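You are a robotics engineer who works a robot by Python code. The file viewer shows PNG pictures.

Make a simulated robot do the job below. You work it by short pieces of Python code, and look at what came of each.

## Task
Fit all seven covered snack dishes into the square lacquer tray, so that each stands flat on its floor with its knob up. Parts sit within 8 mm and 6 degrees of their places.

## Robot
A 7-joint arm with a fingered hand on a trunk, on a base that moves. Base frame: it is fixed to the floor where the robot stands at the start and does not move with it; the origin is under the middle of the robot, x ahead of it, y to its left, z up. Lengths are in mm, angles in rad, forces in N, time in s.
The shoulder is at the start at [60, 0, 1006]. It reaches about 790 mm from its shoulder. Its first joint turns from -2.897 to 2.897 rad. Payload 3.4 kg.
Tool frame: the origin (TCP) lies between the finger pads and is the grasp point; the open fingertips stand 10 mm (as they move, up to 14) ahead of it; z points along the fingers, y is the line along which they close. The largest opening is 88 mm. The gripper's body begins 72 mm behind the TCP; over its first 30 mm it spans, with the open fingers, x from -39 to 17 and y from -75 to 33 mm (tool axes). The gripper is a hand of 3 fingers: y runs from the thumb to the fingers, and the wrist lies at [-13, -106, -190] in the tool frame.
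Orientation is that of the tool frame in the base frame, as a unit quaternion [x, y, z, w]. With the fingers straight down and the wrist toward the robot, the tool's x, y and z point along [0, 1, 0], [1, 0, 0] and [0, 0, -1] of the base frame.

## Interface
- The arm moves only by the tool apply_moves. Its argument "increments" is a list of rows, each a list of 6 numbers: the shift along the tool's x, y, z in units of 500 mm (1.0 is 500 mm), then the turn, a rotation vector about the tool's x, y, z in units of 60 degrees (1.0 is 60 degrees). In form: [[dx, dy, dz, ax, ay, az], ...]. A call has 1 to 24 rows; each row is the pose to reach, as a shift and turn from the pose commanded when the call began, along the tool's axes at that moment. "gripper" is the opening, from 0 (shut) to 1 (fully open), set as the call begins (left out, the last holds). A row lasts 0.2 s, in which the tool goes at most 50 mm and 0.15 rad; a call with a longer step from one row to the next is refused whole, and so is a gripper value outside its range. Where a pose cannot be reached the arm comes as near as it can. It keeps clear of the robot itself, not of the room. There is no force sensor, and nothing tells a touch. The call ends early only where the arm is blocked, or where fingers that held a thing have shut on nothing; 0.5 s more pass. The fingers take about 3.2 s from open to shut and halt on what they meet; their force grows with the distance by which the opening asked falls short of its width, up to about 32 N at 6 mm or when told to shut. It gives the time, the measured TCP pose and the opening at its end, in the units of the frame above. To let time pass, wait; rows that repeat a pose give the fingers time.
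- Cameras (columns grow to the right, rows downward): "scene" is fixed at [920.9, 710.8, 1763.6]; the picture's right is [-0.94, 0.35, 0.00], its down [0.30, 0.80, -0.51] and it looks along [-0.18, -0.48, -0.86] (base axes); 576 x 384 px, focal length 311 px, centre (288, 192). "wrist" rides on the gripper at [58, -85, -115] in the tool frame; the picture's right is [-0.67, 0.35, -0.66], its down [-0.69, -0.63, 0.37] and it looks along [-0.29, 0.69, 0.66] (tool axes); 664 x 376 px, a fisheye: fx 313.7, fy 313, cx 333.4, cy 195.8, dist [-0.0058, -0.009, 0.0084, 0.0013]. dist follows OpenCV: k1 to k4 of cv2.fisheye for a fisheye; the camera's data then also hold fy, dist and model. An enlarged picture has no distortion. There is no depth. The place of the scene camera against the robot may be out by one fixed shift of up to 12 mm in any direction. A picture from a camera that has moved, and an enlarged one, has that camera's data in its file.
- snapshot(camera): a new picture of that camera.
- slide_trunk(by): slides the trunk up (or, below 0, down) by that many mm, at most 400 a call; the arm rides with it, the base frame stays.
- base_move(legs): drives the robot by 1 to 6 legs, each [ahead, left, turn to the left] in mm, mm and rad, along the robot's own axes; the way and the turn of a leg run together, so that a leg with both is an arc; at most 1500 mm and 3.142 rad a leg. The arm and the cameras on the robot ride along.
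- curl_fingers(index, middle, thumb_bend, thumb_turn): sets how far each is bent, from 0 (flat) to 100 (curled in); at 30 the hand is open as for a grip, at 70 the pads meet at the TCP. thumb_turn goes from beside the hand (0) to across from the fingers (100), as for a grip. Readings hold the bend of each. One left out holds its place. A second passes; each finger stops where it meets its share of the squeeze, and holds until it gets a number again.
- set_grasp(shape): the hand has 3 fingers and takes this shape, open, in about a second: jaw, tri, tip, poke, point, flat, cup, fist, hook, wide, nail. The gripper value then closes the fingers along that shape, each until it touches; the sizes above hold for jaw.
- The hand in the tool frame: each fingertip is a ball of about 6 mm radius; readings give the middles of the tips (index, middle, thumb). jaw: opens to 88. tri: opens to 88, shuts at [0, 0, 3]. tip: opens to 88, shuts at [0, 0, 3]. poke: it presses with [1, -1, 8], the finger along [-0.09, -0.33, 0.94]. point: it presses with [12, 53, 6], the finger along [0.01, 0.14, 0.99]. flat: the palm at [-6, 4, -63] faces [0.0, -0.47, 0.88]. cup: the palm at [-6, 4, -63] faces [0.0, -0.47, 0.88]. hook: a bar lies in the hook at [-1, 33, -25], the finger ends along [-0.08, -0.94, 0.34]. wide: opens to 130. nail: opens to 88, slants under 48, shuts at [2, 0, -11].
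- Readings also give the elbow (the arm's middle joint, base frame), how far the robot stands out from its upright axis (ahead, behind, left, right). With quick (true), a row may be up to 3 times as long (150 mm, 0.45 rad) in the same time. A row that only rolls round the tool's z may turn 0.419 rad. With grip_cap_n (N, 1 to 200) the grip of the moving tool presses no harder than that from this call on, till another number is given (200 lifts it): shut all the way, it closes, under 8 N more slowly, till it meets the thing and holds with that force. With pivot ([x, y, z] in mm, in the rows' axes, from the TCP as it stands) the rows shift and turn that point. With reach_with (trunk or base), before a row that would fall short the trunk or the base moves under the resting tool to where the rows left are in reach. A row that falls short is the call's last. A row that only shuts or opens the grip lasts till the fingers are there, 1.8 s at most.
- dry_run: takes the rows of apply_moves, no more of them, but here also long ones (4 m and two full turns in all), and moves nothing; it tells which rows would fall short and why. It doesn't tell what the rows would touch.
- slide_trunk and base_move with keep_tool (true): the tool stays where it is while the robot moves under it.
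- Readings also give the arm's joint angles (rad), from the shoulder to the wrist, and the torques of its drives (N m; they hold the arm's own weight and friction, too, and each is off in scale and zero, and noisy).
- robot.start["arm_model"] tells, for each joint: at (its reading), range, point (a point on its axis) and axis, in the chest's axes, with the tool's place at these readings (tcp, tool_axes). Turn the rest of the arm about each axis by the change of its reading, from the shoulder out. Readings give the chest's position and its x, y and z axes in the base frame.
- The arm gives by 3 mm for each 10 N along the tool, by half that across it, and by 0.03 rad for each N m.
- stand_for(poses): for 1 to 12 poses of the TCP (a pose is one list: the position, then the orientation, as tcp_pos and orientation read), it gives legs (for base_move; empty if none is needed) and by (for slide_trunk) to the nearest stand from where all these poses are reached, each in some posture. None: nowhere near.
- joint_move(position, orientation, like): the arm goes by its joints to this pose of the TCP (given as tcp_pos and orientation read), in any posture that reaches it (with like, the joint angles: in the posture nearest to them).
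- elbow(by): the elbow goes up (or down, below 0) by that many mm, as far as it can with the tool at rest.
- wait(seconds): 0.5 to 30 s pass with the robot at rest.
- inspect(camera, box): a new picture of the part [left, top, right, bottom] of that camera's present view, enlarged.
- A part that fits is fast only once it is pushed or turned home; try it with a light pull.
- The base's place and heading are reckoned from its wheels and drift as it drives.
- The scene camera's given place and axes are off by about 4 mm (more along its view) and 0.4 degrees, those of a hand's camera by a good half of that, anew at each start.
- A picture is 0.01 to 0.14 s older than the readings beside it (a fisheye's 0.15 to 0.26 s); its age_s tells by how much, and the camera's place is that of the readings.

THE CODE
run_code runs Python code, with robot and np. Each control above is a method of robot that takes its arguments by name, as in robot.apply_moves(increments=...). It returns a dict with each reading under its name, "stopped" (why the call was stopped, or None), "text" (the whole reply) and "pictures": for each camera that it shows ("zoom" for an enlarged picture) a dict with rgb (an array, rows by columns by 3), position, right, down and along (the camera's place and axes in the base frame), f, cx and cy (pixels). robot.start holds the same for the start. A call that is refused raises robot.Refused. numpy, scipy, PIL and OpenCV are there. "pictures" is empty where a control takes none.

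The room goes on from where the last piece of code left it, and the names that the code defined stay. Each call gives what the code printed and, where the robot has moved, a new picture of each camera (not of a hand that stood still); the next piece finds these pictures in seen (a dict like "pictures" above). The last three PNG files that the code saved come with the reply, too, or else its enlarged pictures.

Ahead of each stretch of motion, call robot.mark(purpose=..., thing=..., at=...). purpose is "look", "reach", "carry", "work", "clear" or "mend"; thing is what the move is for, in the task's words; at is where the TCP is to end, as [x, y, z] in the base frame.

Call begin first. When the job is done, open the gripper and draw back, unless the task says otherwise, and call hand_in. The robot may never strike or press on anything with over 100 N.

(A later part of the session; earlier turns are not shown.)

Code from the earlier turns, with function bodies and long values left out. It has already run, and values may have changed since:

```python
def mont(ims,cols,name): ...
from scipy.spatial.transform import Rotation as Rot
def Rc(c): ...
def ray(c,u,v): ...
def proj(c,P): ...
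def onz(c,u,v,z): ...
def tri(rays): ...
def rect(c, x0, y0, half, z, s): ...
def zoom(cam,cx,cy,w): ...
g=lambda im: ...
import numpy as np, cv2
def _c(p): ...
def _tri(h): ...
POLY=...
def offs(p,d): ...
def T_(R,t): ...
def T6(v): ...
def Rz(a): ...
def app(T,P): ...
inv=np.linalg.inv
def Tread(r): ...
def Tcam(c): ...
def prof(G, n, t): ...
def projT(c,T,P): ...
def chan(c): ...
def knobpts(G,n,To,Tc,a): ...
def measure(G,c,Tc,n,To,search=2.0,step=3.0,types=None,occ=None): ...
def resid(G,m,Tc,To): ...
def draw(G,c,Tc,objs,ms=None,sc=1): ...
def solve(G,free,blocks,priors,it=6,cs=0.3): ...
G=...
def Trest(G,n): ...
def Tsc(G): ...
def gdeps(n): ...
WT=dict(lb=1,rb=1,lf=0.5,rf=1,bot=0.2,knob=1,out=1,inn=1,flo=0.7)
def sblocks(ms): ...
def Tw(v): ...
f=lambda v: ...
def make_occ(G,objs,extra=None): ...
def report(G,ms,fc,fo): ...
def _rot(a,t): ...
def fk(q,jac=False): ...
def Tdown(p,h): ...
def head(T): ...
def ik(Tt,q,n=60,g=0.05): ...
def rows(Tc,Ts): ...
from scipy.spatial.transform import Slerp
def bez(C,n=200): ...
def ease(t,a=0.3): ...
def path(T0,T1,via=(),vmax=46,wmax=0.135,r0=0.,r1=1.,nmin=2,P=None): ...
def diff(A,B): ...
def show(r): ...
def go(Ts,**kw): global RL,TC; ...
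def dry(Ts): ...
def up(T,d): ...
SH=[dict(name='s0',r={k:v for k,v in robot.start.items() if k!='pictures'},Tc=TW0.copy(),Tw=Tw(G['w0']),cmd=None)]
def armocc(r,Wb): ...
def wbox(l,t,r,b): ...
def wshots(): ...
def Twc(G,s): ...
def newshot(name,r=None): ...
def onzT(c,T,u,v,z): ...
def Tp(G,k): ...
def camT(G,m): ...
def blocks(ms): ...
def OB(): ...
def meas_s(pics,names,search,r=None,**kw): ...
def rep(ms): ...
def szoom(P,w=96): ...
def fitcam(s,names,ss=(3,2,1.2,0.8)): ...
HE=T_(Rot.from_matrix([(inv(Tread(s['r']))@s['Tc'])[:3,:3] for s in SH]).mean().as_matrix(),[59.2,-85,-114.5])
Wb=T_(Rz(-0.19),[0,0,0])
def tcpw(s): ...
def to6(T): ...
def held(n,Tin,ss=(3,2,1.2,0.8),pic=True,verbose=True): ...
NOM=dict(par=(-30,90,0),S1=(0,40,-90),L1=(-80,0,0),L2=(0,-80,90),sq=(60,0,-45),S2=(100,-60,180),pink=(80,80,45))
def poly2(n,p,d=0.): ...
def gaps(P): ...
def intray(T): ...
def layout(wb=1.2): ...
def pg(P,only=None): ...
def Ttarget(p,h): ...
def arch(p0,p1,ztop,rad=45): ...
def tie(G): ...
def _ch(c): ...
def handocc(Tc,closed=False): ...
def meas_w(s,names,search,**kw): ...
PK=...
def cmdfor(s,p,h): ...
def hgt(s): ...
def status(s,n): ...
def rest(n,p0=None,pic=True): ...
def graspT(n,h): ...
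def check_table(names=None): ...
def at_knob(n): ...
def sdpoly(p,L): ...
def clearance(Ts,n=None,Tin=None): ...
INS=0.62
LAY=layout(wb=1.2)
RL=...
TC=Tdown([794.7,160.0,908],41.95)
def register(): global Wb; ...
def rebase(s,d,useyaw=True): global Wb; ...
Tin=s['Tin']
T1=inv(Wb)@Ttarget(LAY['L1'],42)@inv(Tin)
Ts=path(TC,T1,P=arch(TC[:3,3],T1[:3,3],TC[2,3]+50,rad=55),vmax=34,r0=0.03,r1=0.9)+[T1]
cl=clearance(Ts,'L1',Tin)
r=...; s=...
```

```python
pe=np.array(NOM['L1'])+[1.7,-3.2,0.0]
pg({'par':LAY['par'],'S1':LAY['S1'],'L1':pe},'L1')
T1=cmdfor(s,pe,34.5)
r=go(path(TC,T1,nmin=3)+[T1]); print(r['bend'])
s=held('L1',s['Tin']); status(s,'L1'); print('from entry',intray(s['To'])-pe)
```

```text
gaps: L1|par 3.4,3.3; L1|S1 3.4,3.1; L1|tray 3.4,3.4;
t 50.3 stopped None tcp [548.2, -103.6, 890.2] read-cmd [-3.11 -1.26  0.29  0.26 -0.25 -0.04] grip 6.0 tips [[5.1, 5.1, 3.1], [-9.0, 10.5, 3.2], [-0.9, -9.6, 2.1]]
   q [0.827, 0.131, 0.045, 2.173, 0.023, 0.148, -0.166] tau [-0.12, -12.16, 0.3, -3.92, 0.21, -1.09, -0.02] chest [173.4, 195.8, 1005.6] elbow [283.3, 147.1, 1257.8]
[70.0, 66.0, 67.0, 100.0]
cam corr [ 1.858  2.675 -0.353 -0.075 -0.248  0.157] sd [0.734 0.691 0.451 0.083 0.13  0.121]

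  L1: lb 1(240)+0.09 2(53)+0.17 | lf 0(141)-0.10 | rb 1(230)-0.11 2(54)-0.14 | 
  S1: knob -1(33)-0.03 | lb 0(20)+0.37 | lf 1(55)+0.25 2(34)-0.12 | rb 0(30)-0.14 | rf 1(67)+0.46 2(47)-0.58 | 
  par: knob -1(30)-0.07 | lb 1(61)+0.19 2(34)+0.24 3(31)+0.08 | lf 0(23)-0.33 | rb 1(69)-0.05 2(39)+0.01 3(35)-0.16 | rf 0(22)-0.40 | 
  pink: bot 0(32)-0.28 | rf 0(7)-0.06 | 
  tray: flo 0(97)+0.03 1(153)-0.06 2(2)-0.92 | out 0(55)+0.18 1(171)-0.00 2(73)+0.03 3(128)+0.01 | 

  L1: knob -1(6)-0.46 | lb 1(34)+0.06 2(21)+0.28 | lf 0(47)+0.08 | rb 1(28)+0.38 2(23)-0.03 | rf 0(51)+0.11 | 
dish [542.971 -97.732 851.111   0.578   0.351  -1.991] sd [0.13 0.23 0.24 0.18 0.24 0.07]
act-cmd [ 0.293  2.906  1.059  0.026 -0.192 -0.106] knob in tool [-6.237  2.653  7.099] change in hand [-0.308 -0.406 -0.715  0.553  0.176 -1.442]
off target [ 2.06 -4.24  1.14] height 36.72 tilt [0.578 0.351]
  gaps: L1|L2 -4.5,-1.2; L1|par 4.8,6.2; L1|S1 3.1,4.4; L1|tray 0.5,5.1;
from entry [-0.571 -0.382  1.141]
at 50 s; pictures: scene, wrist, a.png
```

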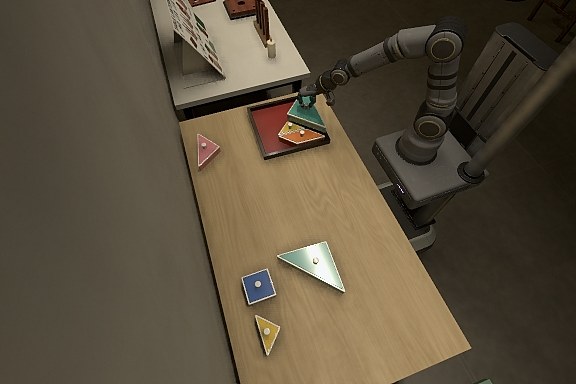

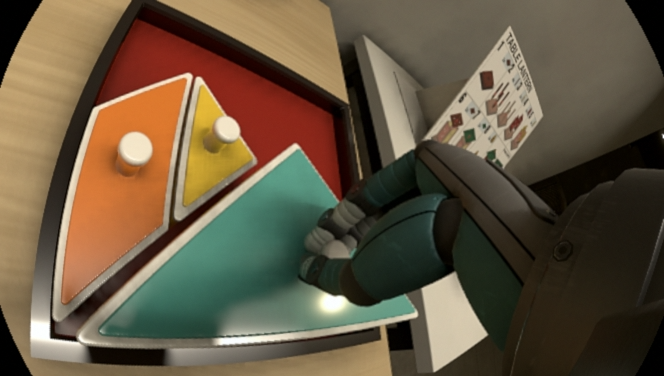

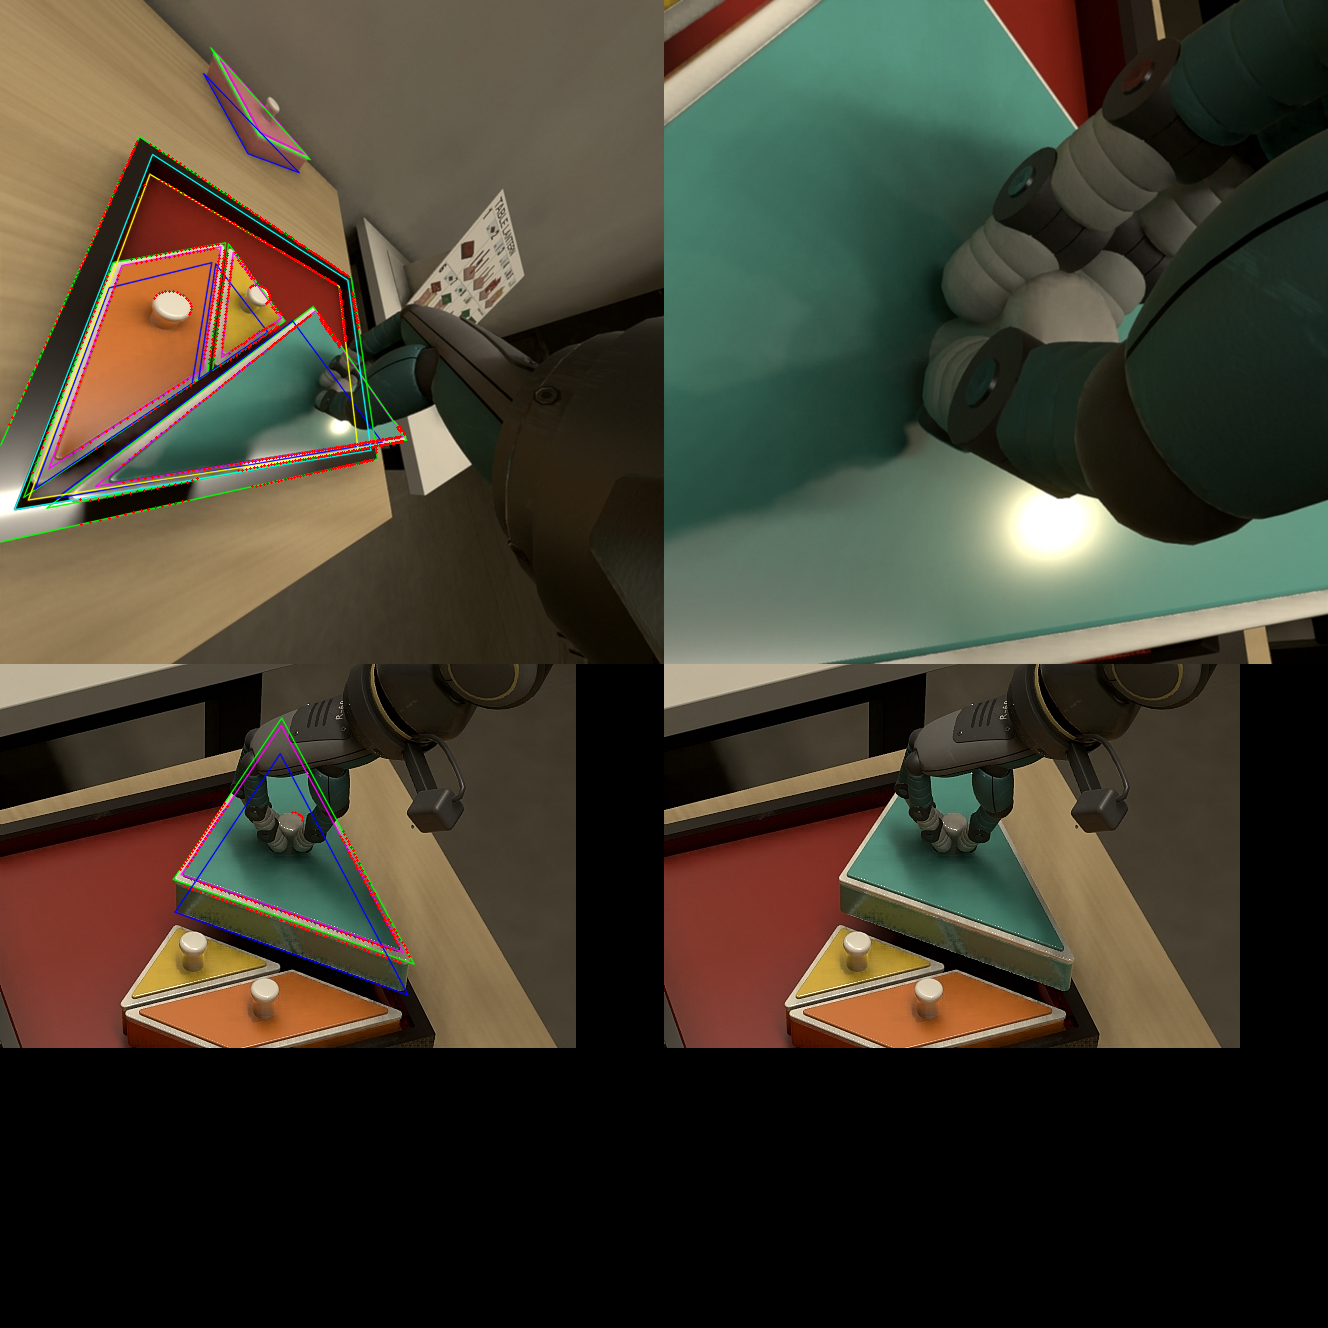

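```python
def settle(t=0.6):
    global RL
    RL=robot.wait(seconds=t); print('t',RL['t'],RL['bend'],RL['grip_width'])
settle(0.8)
s=held('L1',s['Tin']); status(s,'L1'); print('from entry',intray(s['To'])-pe)
```

```text
t 51.1 [70.0, 66.0, 67.0, 100.0] 6.0
cam corr [ 3.035  3.965  0.489 -0.09   0.048  0.06 ] sd [0.251 0.184 0.256 0.044 0.065 0.048]

  L1: lb 1(241)+0.09 2(53)+0.13 | lf 0(141)-0.07 | rb 1(228)-0.13 2(61)-0.18 | 
  S1: knob -1(33)+0.01 | lb 0(20)+0.38 | lf 1(55)+0.24 2(35)-0.11 | rb 0(28)-0.14 | rf 1(67)+0.47 2(46)-0.58 | 
  par: knob -1(30)-0.05 | lb 1(61)+0.21 2(34)+0.25 3(31)+0.06 | lf 0(23)-0.29 | rb 1(69)-0.02 2(39)+0.01 3(35)-0.16 | rf 0(25)-0.36 | 
  pink: bot 0(32)-0.26 | rf 0(7)-0.07 | 
  tray: flo 0(95)+0.04 1(153)-0.06 2(2)-0.93 3(1)-0.17 | out 0(57)+0.19 1(170)+0.01 2(73)+0.03 3(126)+0.04 | 

  L1: knob -1(5)-0.40 | lb 1(34)+0.09 2(21)+0.24 | lf 0(47)+0.10 | rb 1(29)+0.32 2(23)-0.00 | rf 0(51)+0.09 | 
dish [542.567 -97.889 850.718   0.233   0.436  -1.854] sd [0.12 0.22 0.23 0.17 0.23 0.07]
act-cmd [-0.134  2.893  0.778  0.16  -0.208 -0.004] knob in tool [-6.111  2.647  7.182] change in hand [-0.192  0.153  0.118 -0.222 -0.435 -0.035]
off target [ 1.66 -4.42  1.28] height 36.33 tilt [0.233 0.436]
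  gaps: L1|L2 -4.6,-0.9; L1|par 5.2,6.9; L1|S1 3.4,4.8; L1|tray -0.2,5.0;
from entry [-0.965 -0.561  1.277]
at 51 s; pictures: scene, wrist, a.png
```

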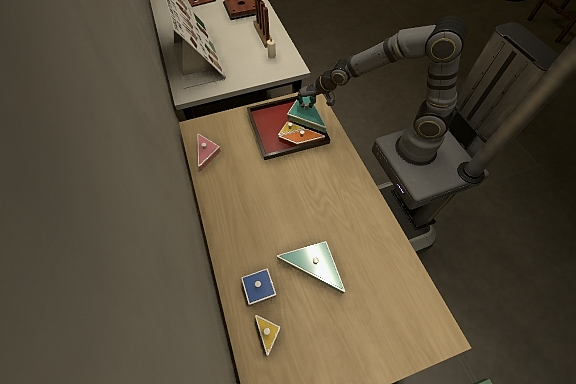

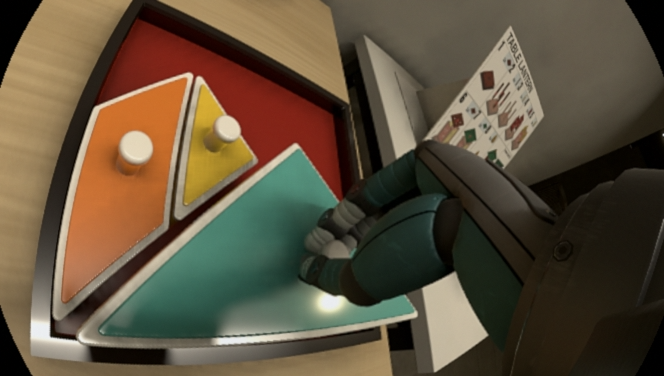

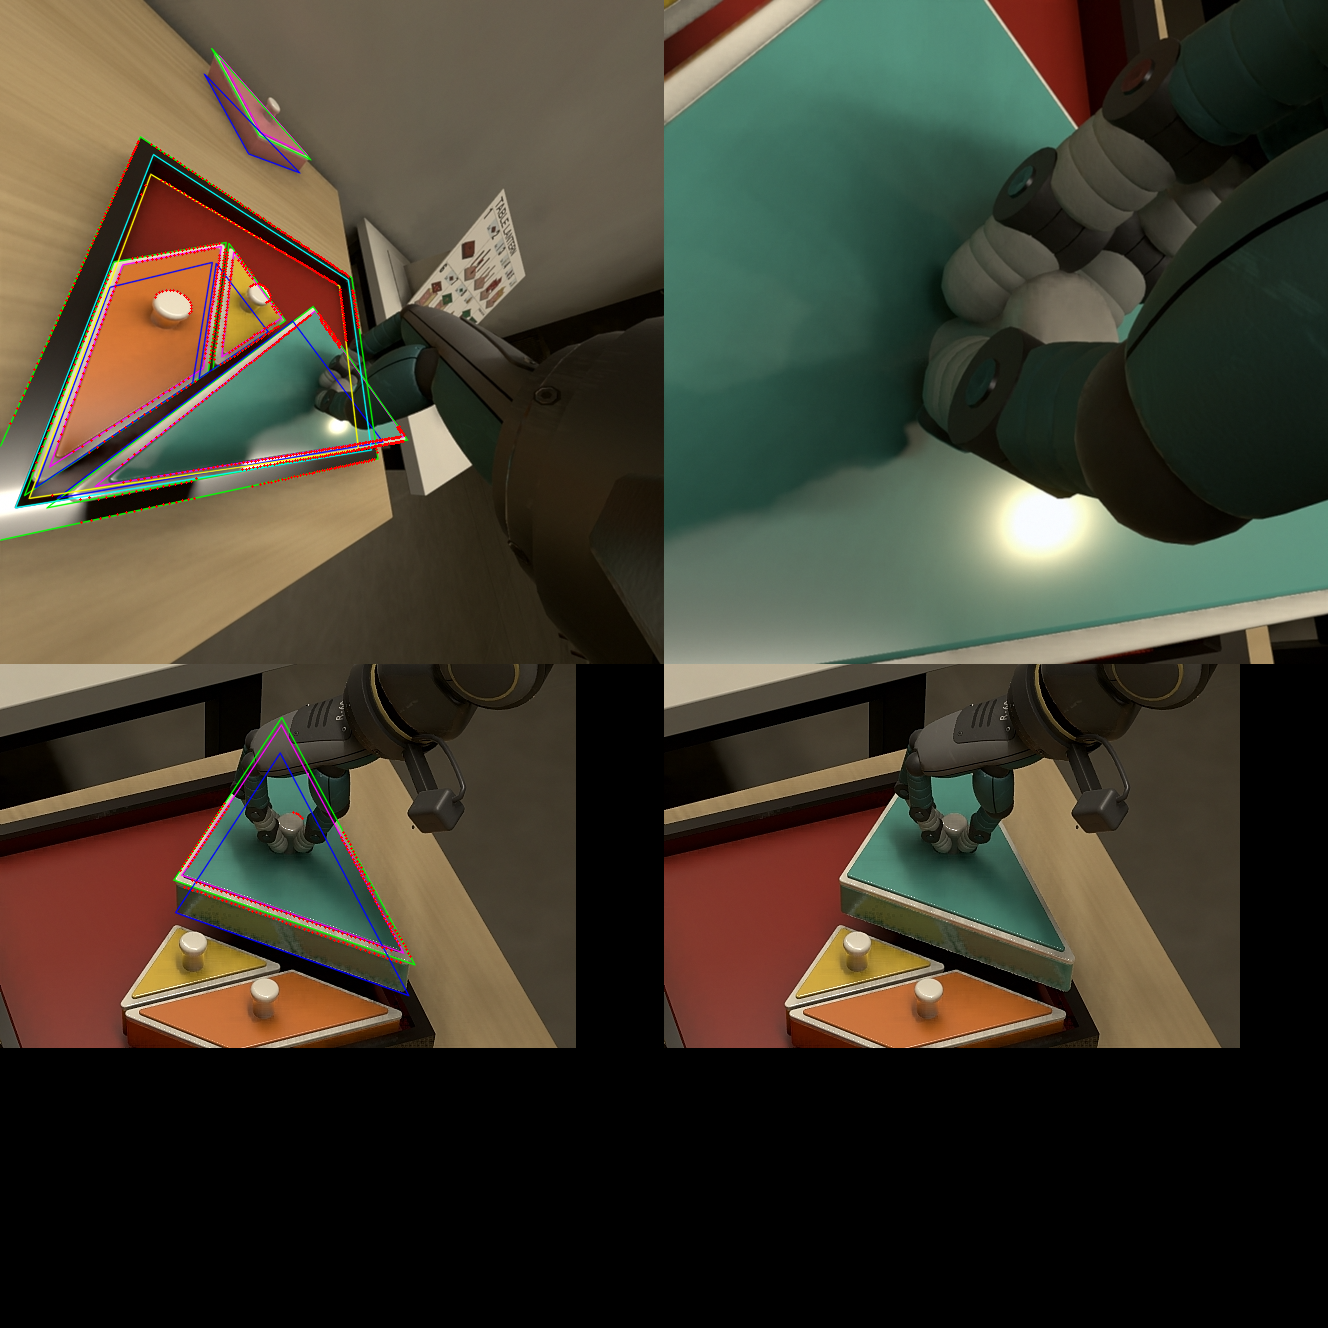

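```python
def blend(A,B,u): return T_(Slerp([0,1],Rot.from_matrix([A[:3,:3],B[:3,:3]]))(u).as_matrix(),A[:3,3]*(1-u)+B[:3,3]*u)
T1=cmdfor(s,pe,33.5)
Ts=[blend(TC,T1,0.45),T1]+[cmdfor(s,pe,h) for h in (29.5,25,20,15,10,6,4,3.5)]
if dry(Ts):
    r=go(Ts); print(r['bend'])
    s=held('L1',s['Tin']); status(s,'L1'); print('from entry',intray(s['To'])-pe)
```

```text
10 every row is in reach
t 53.3 stopped None tcp [552.5, -103.4, 857.0] read-cmd [ 0.47 -1.72 -0.08 -0.04 -0.12 -0.02] grip 6.2 tips [[5.1, 5.1, 3.1], [-9.0, 10.5, 3.2], [0.7, -8.6, 1.5]]
   q [0.684, 0.22, -0.087, 2.199, -0.098, 0.024, -0.003] tau [0.24, -10.82, -2.15, -3.42, -0.01, -0.98, -0.05] chest [173.6, 196.3, 1005.6] elbow [301.7, 136.3, 1252.0]
[70.0, 67.0, 67.0, 100.0]
cam corr [-0.567  0.513 -2.038 -0.203 -0.651  0.018] sd [0.366 0.239 0.446 0.063 0.112 0.059]

  L1: lb 0(141)+0.14 2(55)+0.11 | lf 1(235)-0.01 | rb 0(144)-0.09 1(215)+0.05 2(67)-0.09 | 
  S1: knob -1(6)+0.86 | lb 0(13)+0.45 | rb 0(24)-0.10 | rf 1(2)-3.22 | 
  par: knob -1(2)+1.23 | lb 3(31)-3.27 | rf 0(2)+2.78 | 
  tray: flo 0(36)-0.60 1(155)-0.00 3(89)-0.00 | out 1(157)+0.00 3(141)+0.01 | 

  L1: knob -1(4)-0.26 | lb 1(35)+0.12 2(19)+0.09 | lf 0(27)-0.12 | rb 1(38)-0.09 2(21)+0.01 | rf 0(1)-0.21 | 
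dish [ 543.384 -100.01   816.96    -2.853    2.138   -3.926] sd [0.24 0.59 0.67 0.21 0.28 0.09]
act-cmd [ 1.474  1.781 -0.983 -0.206 -0.638  0.013] knob in tool [-5.82  2.13  6.42] change in hand [-2.31  -0.793 -0.646  0.407 -3.589  0.59 ]
off target [ 2.59 -6.5  -0.79] height 2.57 tilt [-2.853  2.138]
  gaps: L1|L2 -2.8,-5.0; L1|par 4.7,3.6; L1|S1 6.0,4.6; L1|tray 5.1,1.9;
from entry [-0.034 -2.635 -0.795]
at 53 s; pictures: scene, wrist, a.png
```

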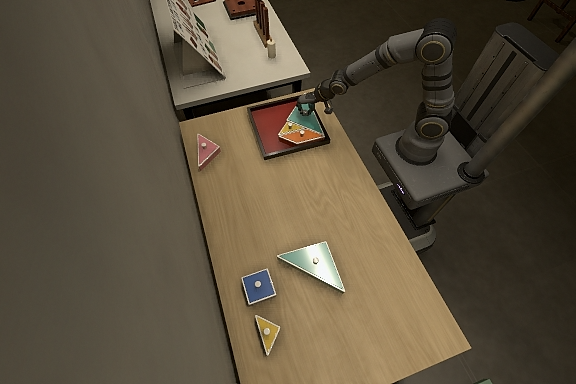

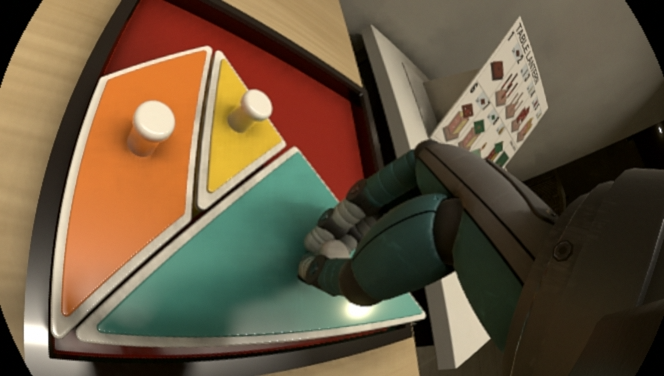

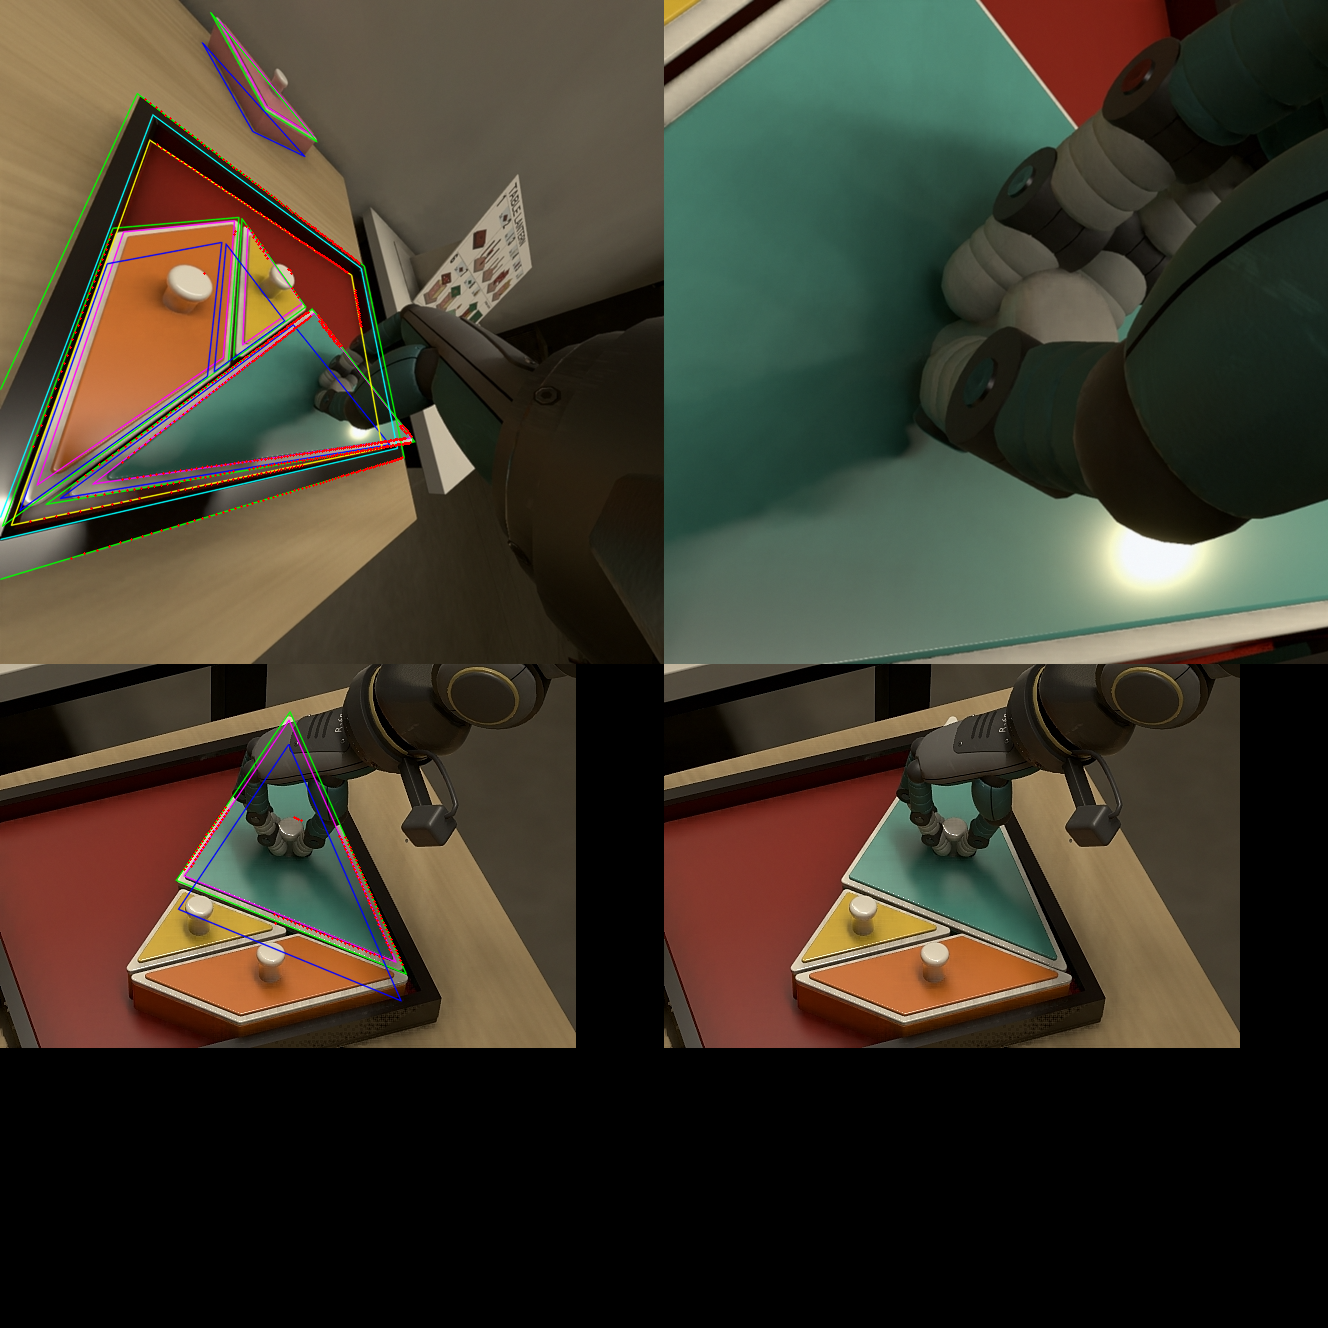

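```python
src=r'''
def score(ms): return sum(WT[m['t']]*(abs(resid(G,m,camT(G,m),Tp(G,m['pk'])))<0.3).sum() for m in ms)
def fitcam(s,names,ss=None):
    global OFF
    wk='w_'+s['name']; best=None
    Tc=Wb@TC; Tc[:3,3]+=OFF; v1=diff(Tc@HE,s['T0'])
    for v0,qs in ((v1,(2.5,1.5,0.8)),(np.zeros(6),(5,3.5,2.5,1.5,0.8))):
        G[wk]=v0.copy()
        for q in qs:
            ms=meas_w(s,names,q,step=5.); sd=solve(G,[wk],blocks(ms),{wk:(v0*[1,1,1,0,0,0],[3,3,3,.25,.25,.25])},cs=0.3*q)
        sc=score(ms)
        if best is None or sc>best[0]: best=(sc,G[wk].copy(),ms,sd)
    sc,G[wk],s['ms'],sd=best; OFF=diff(tcpw(s),Wb@TC)[:3]
    print('cam corr',G[wk],'sd',sd[wk].round(2),'score',round(sc)); return s['ms']
def corners(s,n):
    q,_=offs(POLY[n],-INS-2.5); return app(inv(Tp(G,PK['tray']))@s['To'],np.c_[q,np.zeros(len(q))])-[0,0,G['tg'][4]]
'''
open('lib9.py','w').write(src); exec(src)
OFF=np.array([0,2.9,0.5]); Tprev=SH[-2]['Tin']
s=held('L1',Tprev,ss=(5,4,3,2,1.2,0.8)); status(s,'L1'); print('from entry',intray(s['To'])-pe); print(corners(s,'L1'))
check_table(['tray','par','S1'])
```

```text
cam corr [ 1.953  5.148  0.735 -0.118  0.069  0.051] sd [0.21 0.17 0.23 0.06 0.07 0.05] score 652

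  L1: lb 0(142)+0.15 2(55)+0.09 | lf 0(142)-0.08 1(235)-0.03 | rb 0(141)-0.10 1(225)+0.03 2(67)-0.15 | 
  S1: knob -1(34)-0.02 | lb 0(20)+0.45 2(37)-0.03 | lf 1(56)+0.19 2(35)-0.24 | rb 0(28)-0.14 2(47)-0.11 | rf 1(66)+0.76 | 
  par: knob -1(34)-0.09 | lb 1(61)+0.25 2(36)+0.14 3(31)+0.06 | lf 0(26)-0.19 | rb 0(32)+0.01 1(69)-0.00 2(41)-0.01 3(35)-0.16 | 
  tray: flo 0(56)+0.01 1(156)-0.04 2(1)-0.83 3(94)+0.09 | out 0(2)-0.04 1(157)+0.02 2(68)+0.01 3(144)+0.04 | 

  L1: knob -1(5)-0.38 | lb 1(35)+0.16 2(19)+0.08 | lf 0(47)-0.02 | rb 1(38)-0.04 2(21)+0.01 | 
dish [543.917 -98.63  818.536  -2.965   2.54   -3.9  ] sd [0.11 0.14 0.19 0.19 0.23 0.07]
act-cmd [ 2.379  3.241  0.843 -0.152 -0.054  0.029] knob in tool [-5.813  2.093  6.701] change in hand [-2.313 -0.65  -0.355  0.162 -3.601  0.615]
off target [ 3.05 -5.09 -0.77] height 4.14 tilt [-2.965  2.54 ]
  gaps: L1|L2 -2.2,-4.3; L1|par 3.5,2.4; L1|S1 4.6,3.3; L1|tray 5.5,2.4;
from entry [ 0.422 -1.227 -0.768]
[[  -2.36    -5.524    1.069]
 [-113.342  108.399   -0.497]
 [-116.104 -116.183   11.787]]
tray moved [ 0.03 -0.08  0.01] good edges 324 of 324
par moved [ 0.1  -0.04 -0.02] good edges 197 of 200
S1 moved [-0.09 -0.1  -0.12] good edges 109 of 116
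at 53 s; pictures: a.png
```

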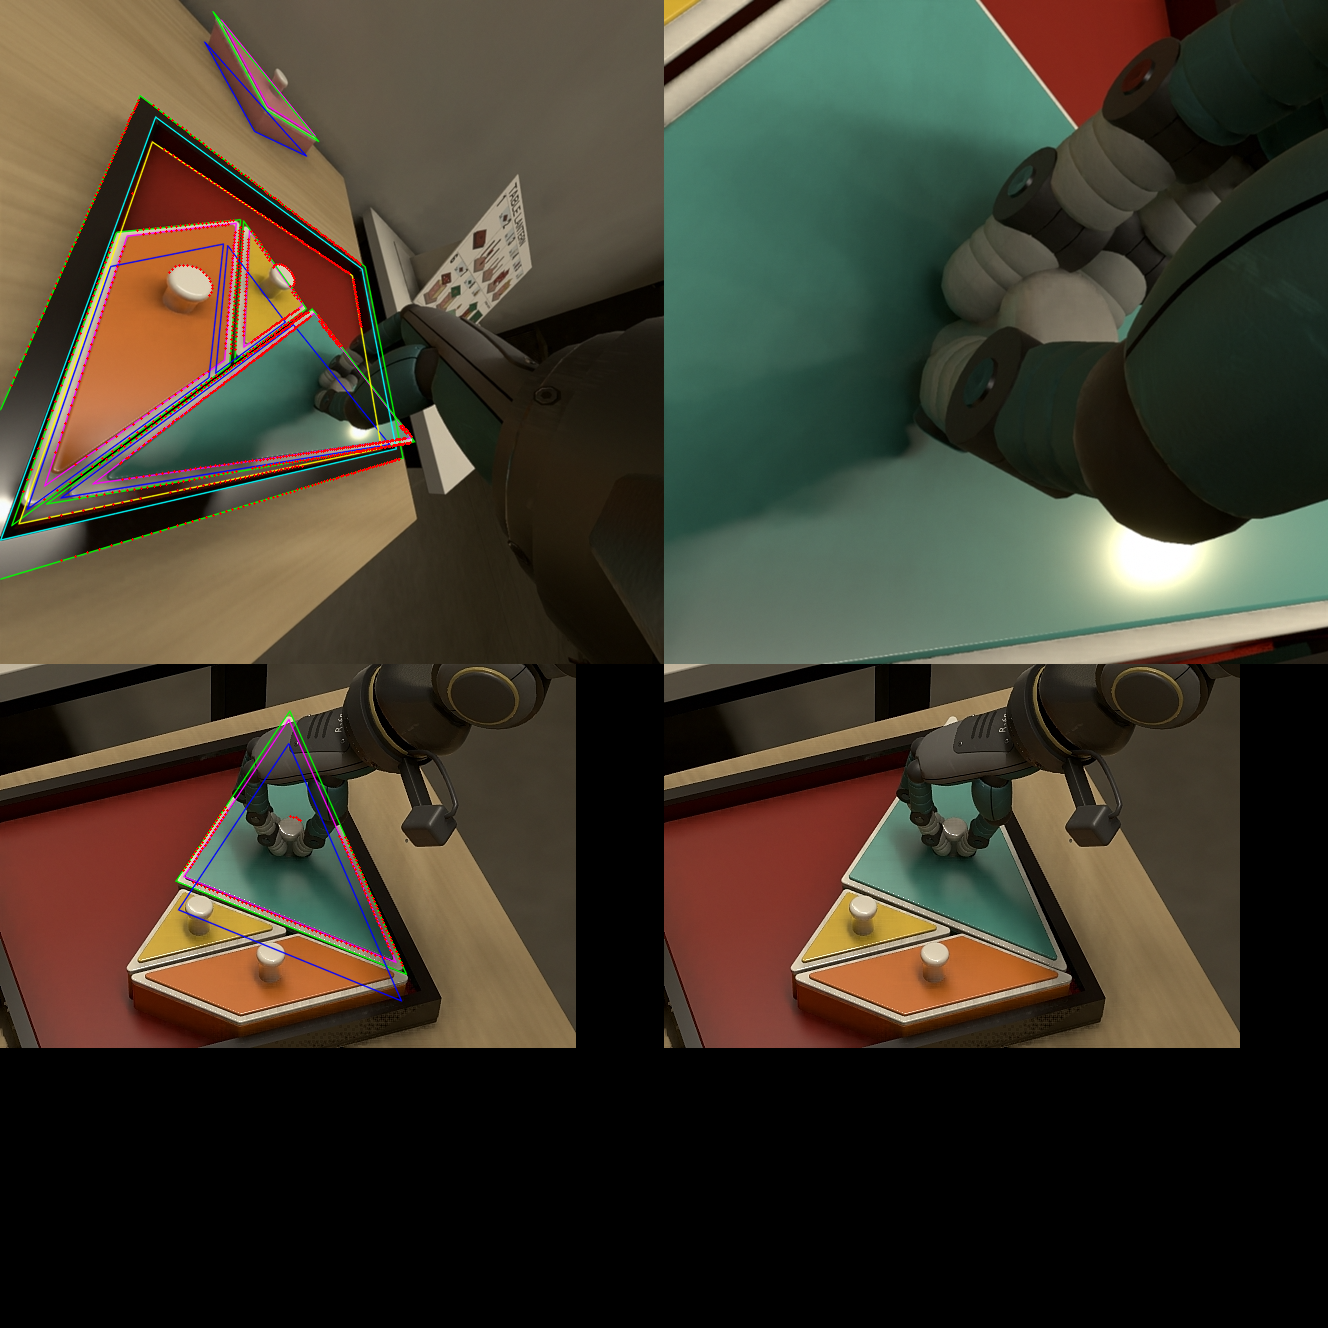

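```python
def cmdfor(s,p,h,kt=1.):
    v=to6(s['To']); kp=app(s['To'],np.array([[0,0,44.]]))[0]
    R=Rot.from_rotvec(np.radians([v[3]*kt,v[4]*kt,0])).as_matrix()@Rz(v[5]); To=T_(R,kp-R@[0,0,44.])
    return inv(Wb)@Ttarget(p,h)@inv(To)@Wb@s['cmd']
LAY['L1']=np.array(NOM['L1'])+[-1.1,1.0,0]
p=LAY['L1']
T1=cmdfor(s,p+[1.0,0,0],3.5,0.5); T2=cmdfor(s,p+[0.3,0,0],0.0,0.5)
Ts=[blend(TC,T1,0.3),blend(TC,T1,0.7),T1,blend(T1,T2,0.6),T2,T2]
r=go(Ts); print(r['bend'])
Tp_=s['Tin']
s=held('L1',blend(Tp_,Tprev,0.5),ss=(5,4,3,2,1.2,0.8)); status(s,'L1'); print(corners(s,'L1'))
```

```text
t 54.6 stopped None tcp [545.4, -100.8, 853.4] read-cmd [-1.93 -2.31  0.29 -0.18 -0.36 -0.12] grip 6.2 tips [[5.1, 5.1, 3.1], [-9.0, 10.5, 3.2], [0.7, -8.6, 1.5]]
   q [0.998, 0.215, 0.211, 2.227, -0.082, 0.007, -0.066] tau [-0.49, -11.22, -0.16, -3.57, 0.07, -0.92, 0.0] chest [173.5, 195.8, 1005.6] elbow [287.4, 125.2, 1251.2]
[70.0, 67.0, 67.0, 100.0]
cam corr [ 3.304  5.151  1.955 -0.057  0.166  0.119] sd [0.23 0.19 0.25 0.06 0.07 0.06] score 576

  L1: lb 1(239)+0.18 2(51)-0.04 | lf 0(142)+0.18 | rb 1(227)-0.06 2(64)-0.20 | 
  S1: knob -1(34)+0.04 | lb 0(20)+0.60 | lf 1(56)+0.20 2(36)-0.18 | rb 0(28)-0.13 | rf 1(67)+0.74 2(46)-0.59 | 
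  par: knob -1(34)-0.01 | lb 1(61)+0.27 2(38)+0.17 3(31)+0.05 | lf 0(28)-0.15 | rb 1(69)+0.04 2(43)+0.02 3(35)-0.18 | rf 0(31)-0.40 | 
  pink: bot 0(9)-0.31 | 
  tray: flo 0(54)+0.02 1(158)-0.07 | out 0(2)+0.16 1(158)+0.01 2(74)-0.00 3(135)+0.02 | 

  L1: knob -1(5)-0.14 | lb 1(35)+0.26 2(21)+0.40 | lf 0(47)-0.08 | rb 1(39)-0.07 2(23)+0.21 | rf 0(1)+0.21 | 
dish [541.035 -93.721 815.112  -0.334  -1.196  -2.878] sd [0.12 0.24 0.23 0.18 0.24 0.07]
act-cmd [ 1.206  2.845  2.137 -0.221 -0.233 -0.015] knob in tool [-5.763  2.053  7.147] change in hand [ 0.645  0.357  0.229 -0.907  0.6    0.183]
off target [ 0.08 -0.68  0.25] height 0.72 tilt [-0.334 -1.196]
  gaps: L1|L2 1.5,2.2; L1|par 3.0,3.2; L1|S1 2.6,2.7; L1|tray 0.2,1.2;
[[  -5.453    0.654    2.318]
 [-118.386  112.617   -0.595]
 [-117.404 -112.313    0.478]]
at 55 s; pictures: scene, wrist, a.png
```

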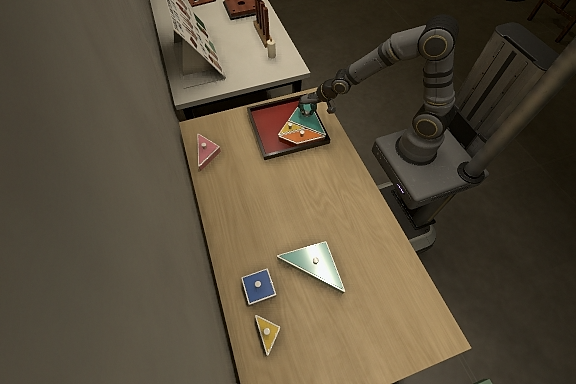

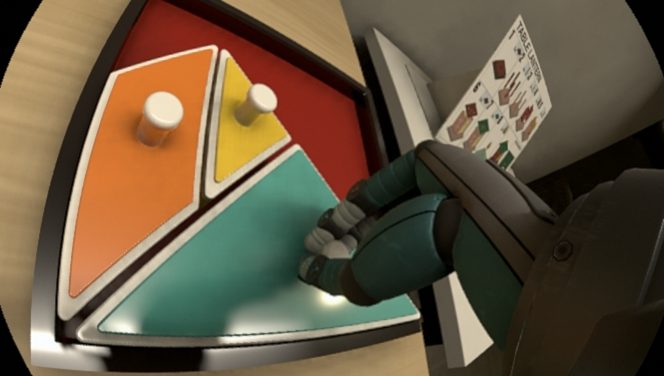

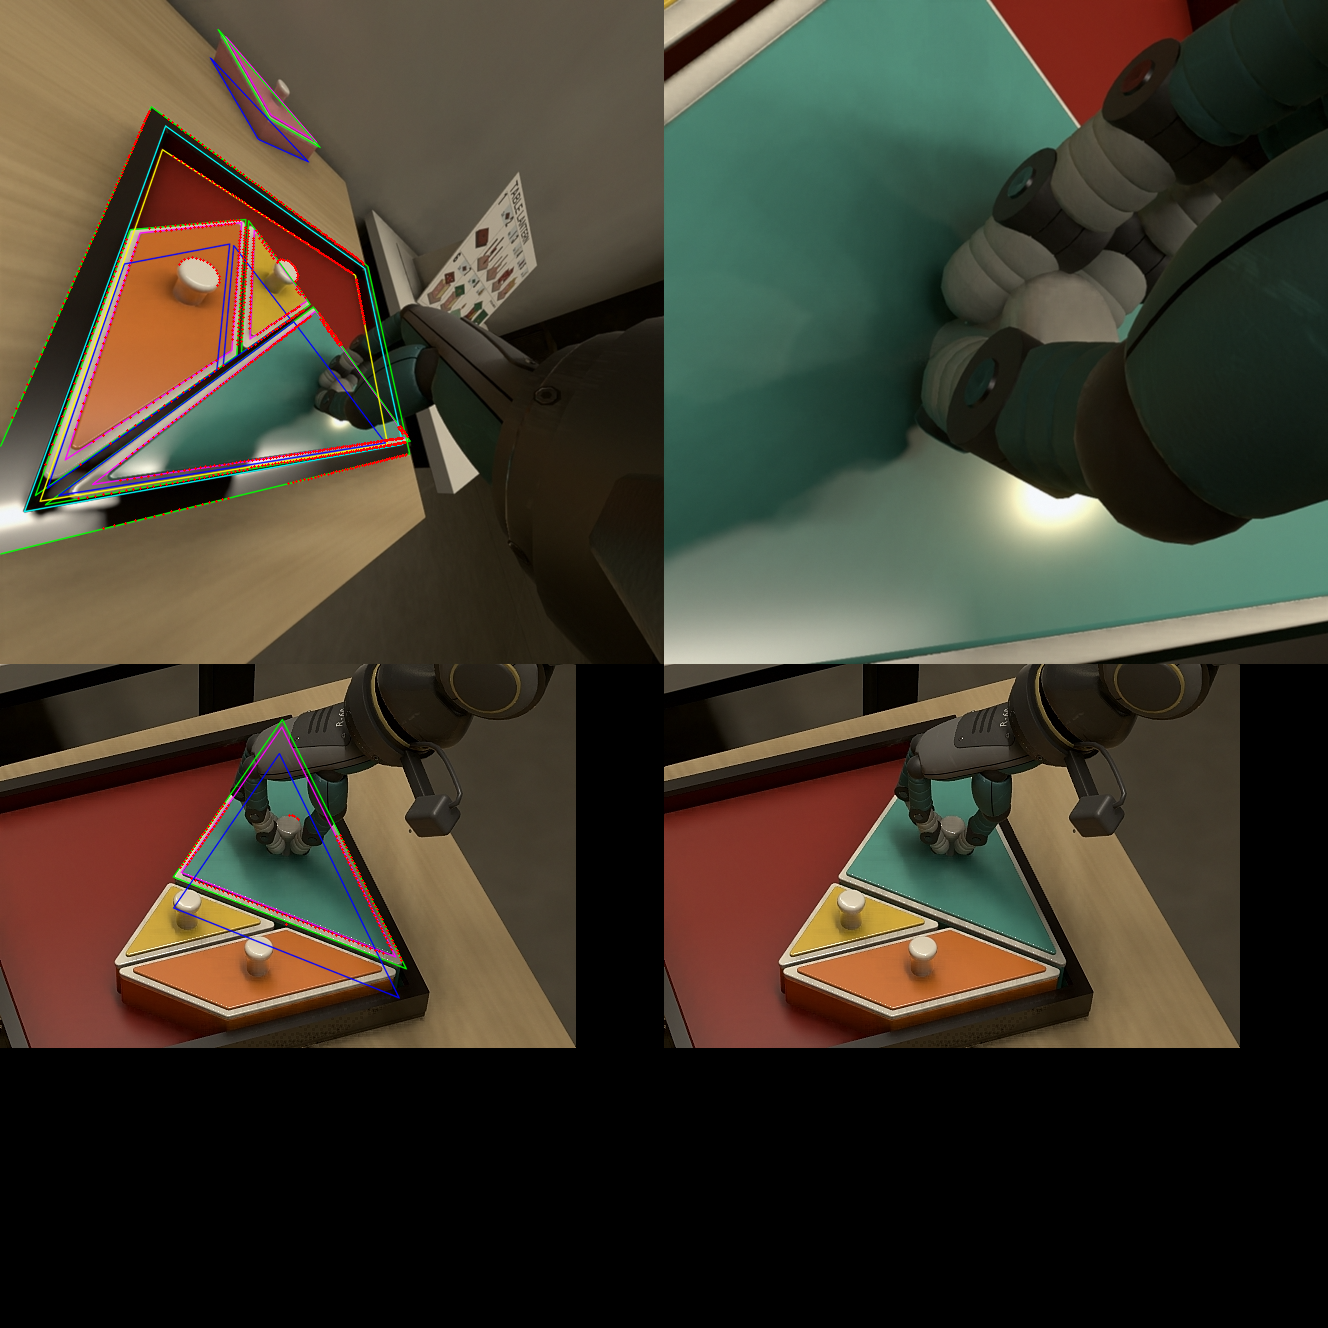

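```python
robot.mark(purpose='clear',thing='large green triangle snack dish',at=(TC[:3,3]+[0,0,50]).tolist())
r=go([TC],gripper=0.38)
s=rest('L1'); rep([m for m in s['ms'] if m['n'] in('L1',)]); rep(s['mz'])
LAY=layout(wb=1.2); print({n:(LAY[n]-NOM[n]).round(2) for n in LAY}); pg(LAY)
print('knob in tool',app(inv(tcpw(s))@Tp(G,'f_L1'),np.array([[0,0,42.]]))); check_table()
```

```text
t 56.3 stopped None tcp [544.4, -99.8, 853.4] read-cmd [-2.93 -1.31  0.29 -0.18 -0.36 -0.12] grip 32.9 tips [[4.7, 23.4, 4.1], [-8.9, 22.5, 3.4], [0.3, -23.2, 2.2]]
   q [1.005, 0.218, 0.215, 2.227, -0.084, 0.005, -0.066] tau [-0.46, -10.7, 0.27, -2.87, 0.11, -0.63, -0.01] chest [173.3, 195.9, 1005.6] elbow [289.4, 123.4, 1254.0]
cam corr [ 3.315  3.378  0.05  -0.055  0.152  0.14 ] sd [0.23 0.2  0.25 0.06 0.07 0.06] score 567
tray moved [ 0.033 -0.024  0.008] act-cmd [ 0.394  2.04   0.34  -0.243 -0.204  0.022]
L1 from nominal [-1.76  0.12 -0.02] moved [-0.71 -0.19 -0.26] sd [0.09 0.12 0.07]
par from nominal [-0.34  1.88  0.03] moved [-0.03  0.03 -0.01] sd [0.14 0.09 0.08]
S1 from nominal [0.3  0.92 0.04] moved [-0.14 -0.08 -0.15] sd [0.14 0.11 0.23]
  gaps: L1|par 3.5,3.4; L1|S1 3.3,3.2; L1|tray 0.0,-0.1; par|S1 2.2,2.2; par|tray -0.2,-0.1;

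  L1: lb 1(79)+0.09 2(20)+0.12 | lf 0(93)+0.03 | rb 0(94)-0.04 1(132)-0.07 2(26)-0.12 | 

  L1: knob -1(15)-0.33 | lb 1(35)+0.29 2(20)+0.19 | lf 0(47)+0.02 | rb 1(36)-0.01 2(23)-0.05 | rf 0(3)+0.18 | 
  S1: knob -1(16)+0.12 | lb 0(19)+0.01 2(13)+0.15 | lf 1(28)-0.01 | rb 0(23)-0.00 2(17)-0.03 | 
  par: knob -1(14)+0.11 | lb 0(20)+0.10 1(25)+0.06 | lf 2(19)-0.04 3(31)+0.02 | rb 0(23)-0.05 1(30)-0.08 | rf 2(2)+0.20 3(35)+0.09 | 
  tray: cb 1(74)+0.03 | flo 0(60)+0.04 | inn 2(76)+0.02 | out 0(68)-0.00 1(6)-0.06 3(46)-0.03 | 
{'L1': array([-1.76,  0.12, -0.02]), 'par': array([-0.34,  1.88,  0.03]), 'S1': array([0.3 , 0.92, 0.04]), 'L2': array([-1.41, -0.88, -0.02]), 'pink': array([ 1.13,  1.02, -0.14]), 'sq': array([ 0.36, -0.51, -0.  ]), 'S2': array([ 0.77, -1.6 , -0.01])}
  gaps: L1|L2 2.2,2.2; L1|par 3.5,3.4; L1|S1 3.3,3.2; L1|tray 0.0,-0.1; L2|sq 2.8,2.7; L2|S2 2.3,2.3; L2|tray 0.9,0.8; par|S1 2.2,2.2; par|pink 1.6,1.9; par|tray -0.2,-0.1; S1|sq 2.3,2.3; pink|sq 2.9,2.7; pink|tray 0.8,0.5; pink|tray 0.8,0.5; sq|S2 2.3,2.3; S2|tray 1.0,1.0;
knob in tool [[-4.916  2.639  6.048]]
L2 moved [0.02 0.   0.  ] good edges 265 of 275
pink moved [ 0.02 -0.01  0.01] good edges 242 of 268
sq moved [ 0.   -0.01  0.  ] good edges 167 of 173
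S2 moved [-0.01  0.04  0.  ] good edges 162 of 162
at 56 s; pictures: scene, wrist, a.png
```

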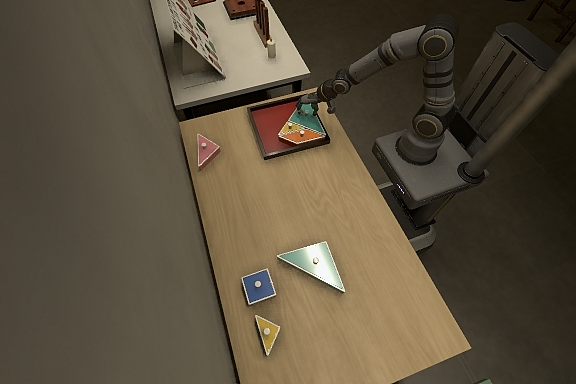

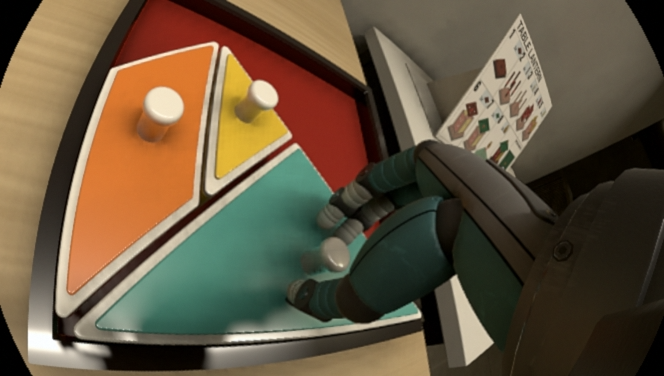

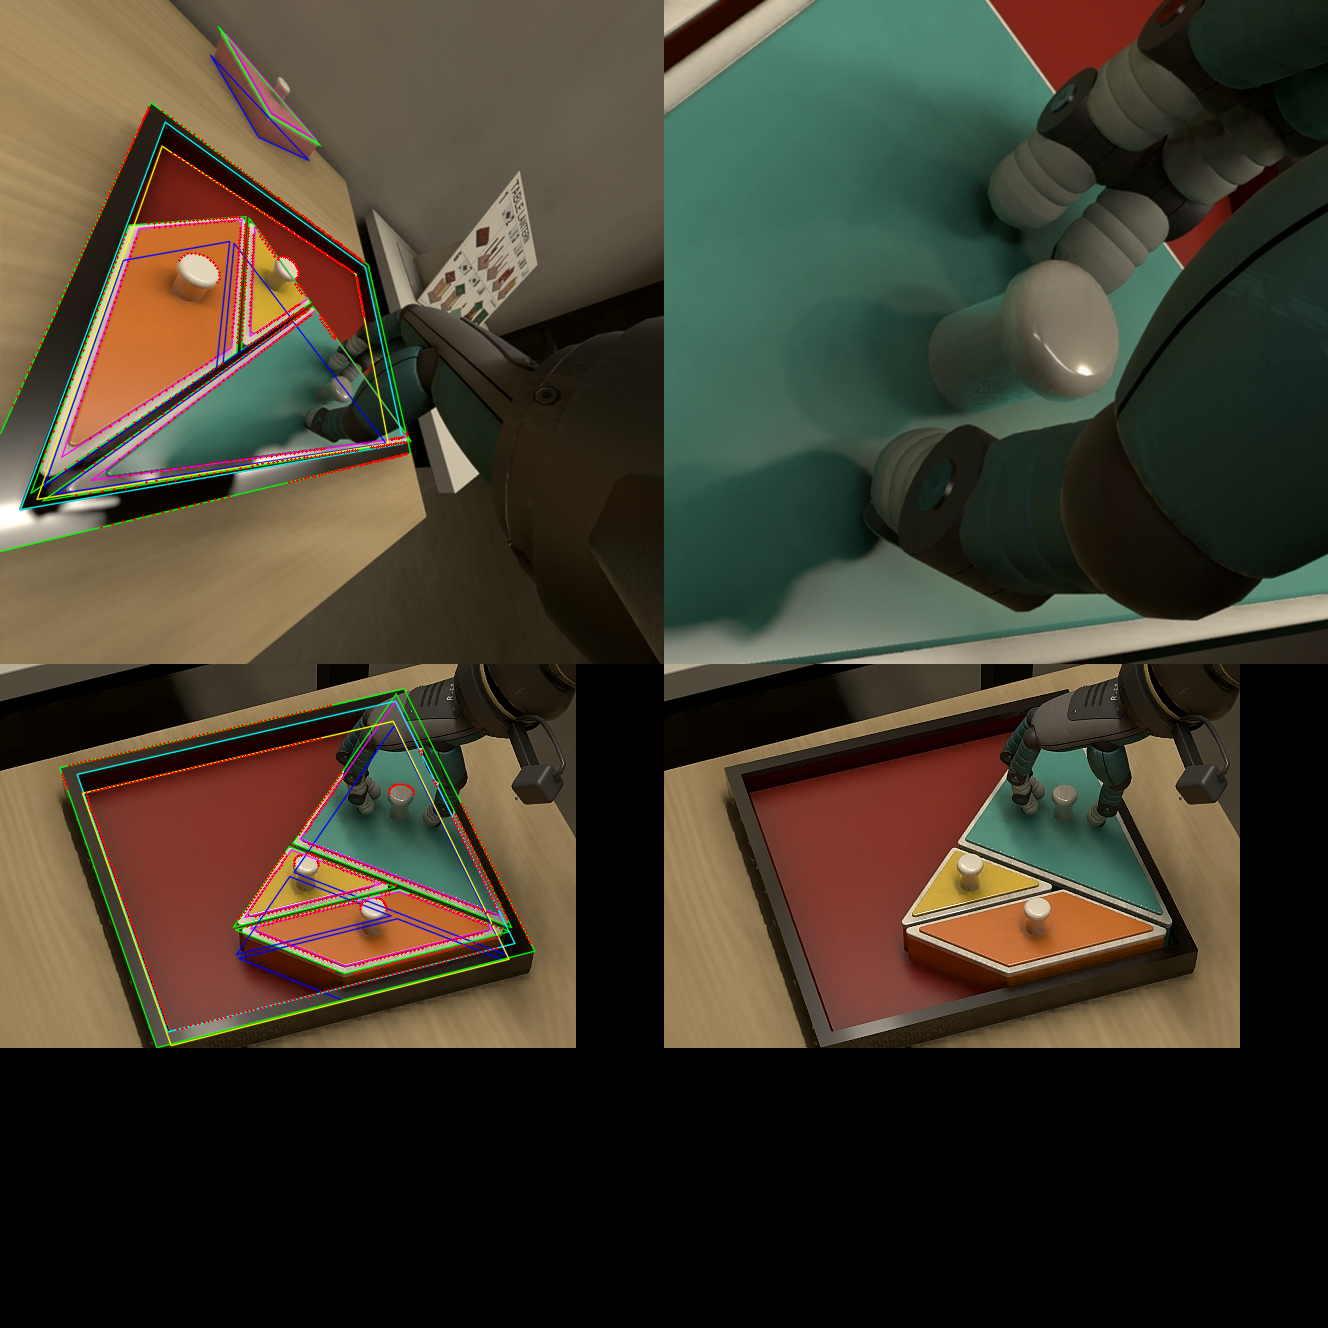

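```python
def ease(t,a=0.22):
    v=1/(1-a); return np.where(t<a,v*t*t/(2*a),np.where(t>1-a,1-v*(1-t)**2/(2*a),v*(t-a/2)))
KN=np.array([-3.0,1.8,8.5])
T1=up(graspT('L2',78),1.5)
Ts=path(TC,T1,P=arch(TC[:3,3],T1[:3,3],908,rad=50),vmax=46,wmax=0.145,r0=0.05,r1=0.93)
cl=clearance(Ts)
if dry(Ts):
    robot.mark(purpose='reach',thing='second large green triangle snack dish',at=T1[:3,3].tolist())
    r=go(Ts); settle(0.5); OFF=np.zeros(3); s=at_knob('L2')
```

```text
clear L1:6 L1:13 L1:16 L1:30 par:42 par:38 par:40 par:67 par:96 tray:125 tray:155 L2:160 L2:123 L2:93 L2:73 L2:57 L2:44 L2:29 L2:14 L2:14 L2:10
21 every row is in reach
t 61.6 stopped None tcp [742.5, 452.8, 850.2] read-cmd [-0.55 -3.17  0.63  0.09 -0.24 -0.17] grip 32.9 tips [[4.7, 23.4, 4.1], [-8.9, 22.5, 3.4], [0.3, -23.2, 2.2]]
   q [0.101, 1.026, 0.74, 1.11, -0.058, 0.822, -1.087] tau [-0.1, -19.15, 4.53, -2.7, 0.59, -0.4, -0.07] chest [174.5, 195.6, 1004.9] elbow [472.3, 195.9, 1120.3]
t 62.1 [54.0, 55.0, 54.0, 100.0] 32.9
L2 moved [ 0.02 -0.02  0.01] good edges 216 of 223
pink moved [ 0.02 -0.01  0.  ] good edges 242 of 268
sq moved [-0.   -0.01  0.  ] good edges 167 of 173
S2 moved [-0.01  0.04  0.  ] good edges 162 of 162
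cam corr [ 2.817  2.387  0.195 -0.011  0.057  0.053] sd [0.45 0.57 0.68 0.17 0.13 0.11] score 140

  L2: lb 1(50)+0.08 | lf 0(56)+0.04 2(56)-0.03 | rb 1(55)-0.02 | 
act-cmd [ 1.979 -0.921  1.036  0.079 -0.183 -0.235] knob in tool [-0.832  2.271 11.043] off [2.168 0.471 2.543]
at 62 s; pictures: scene, wrist, a.png
```

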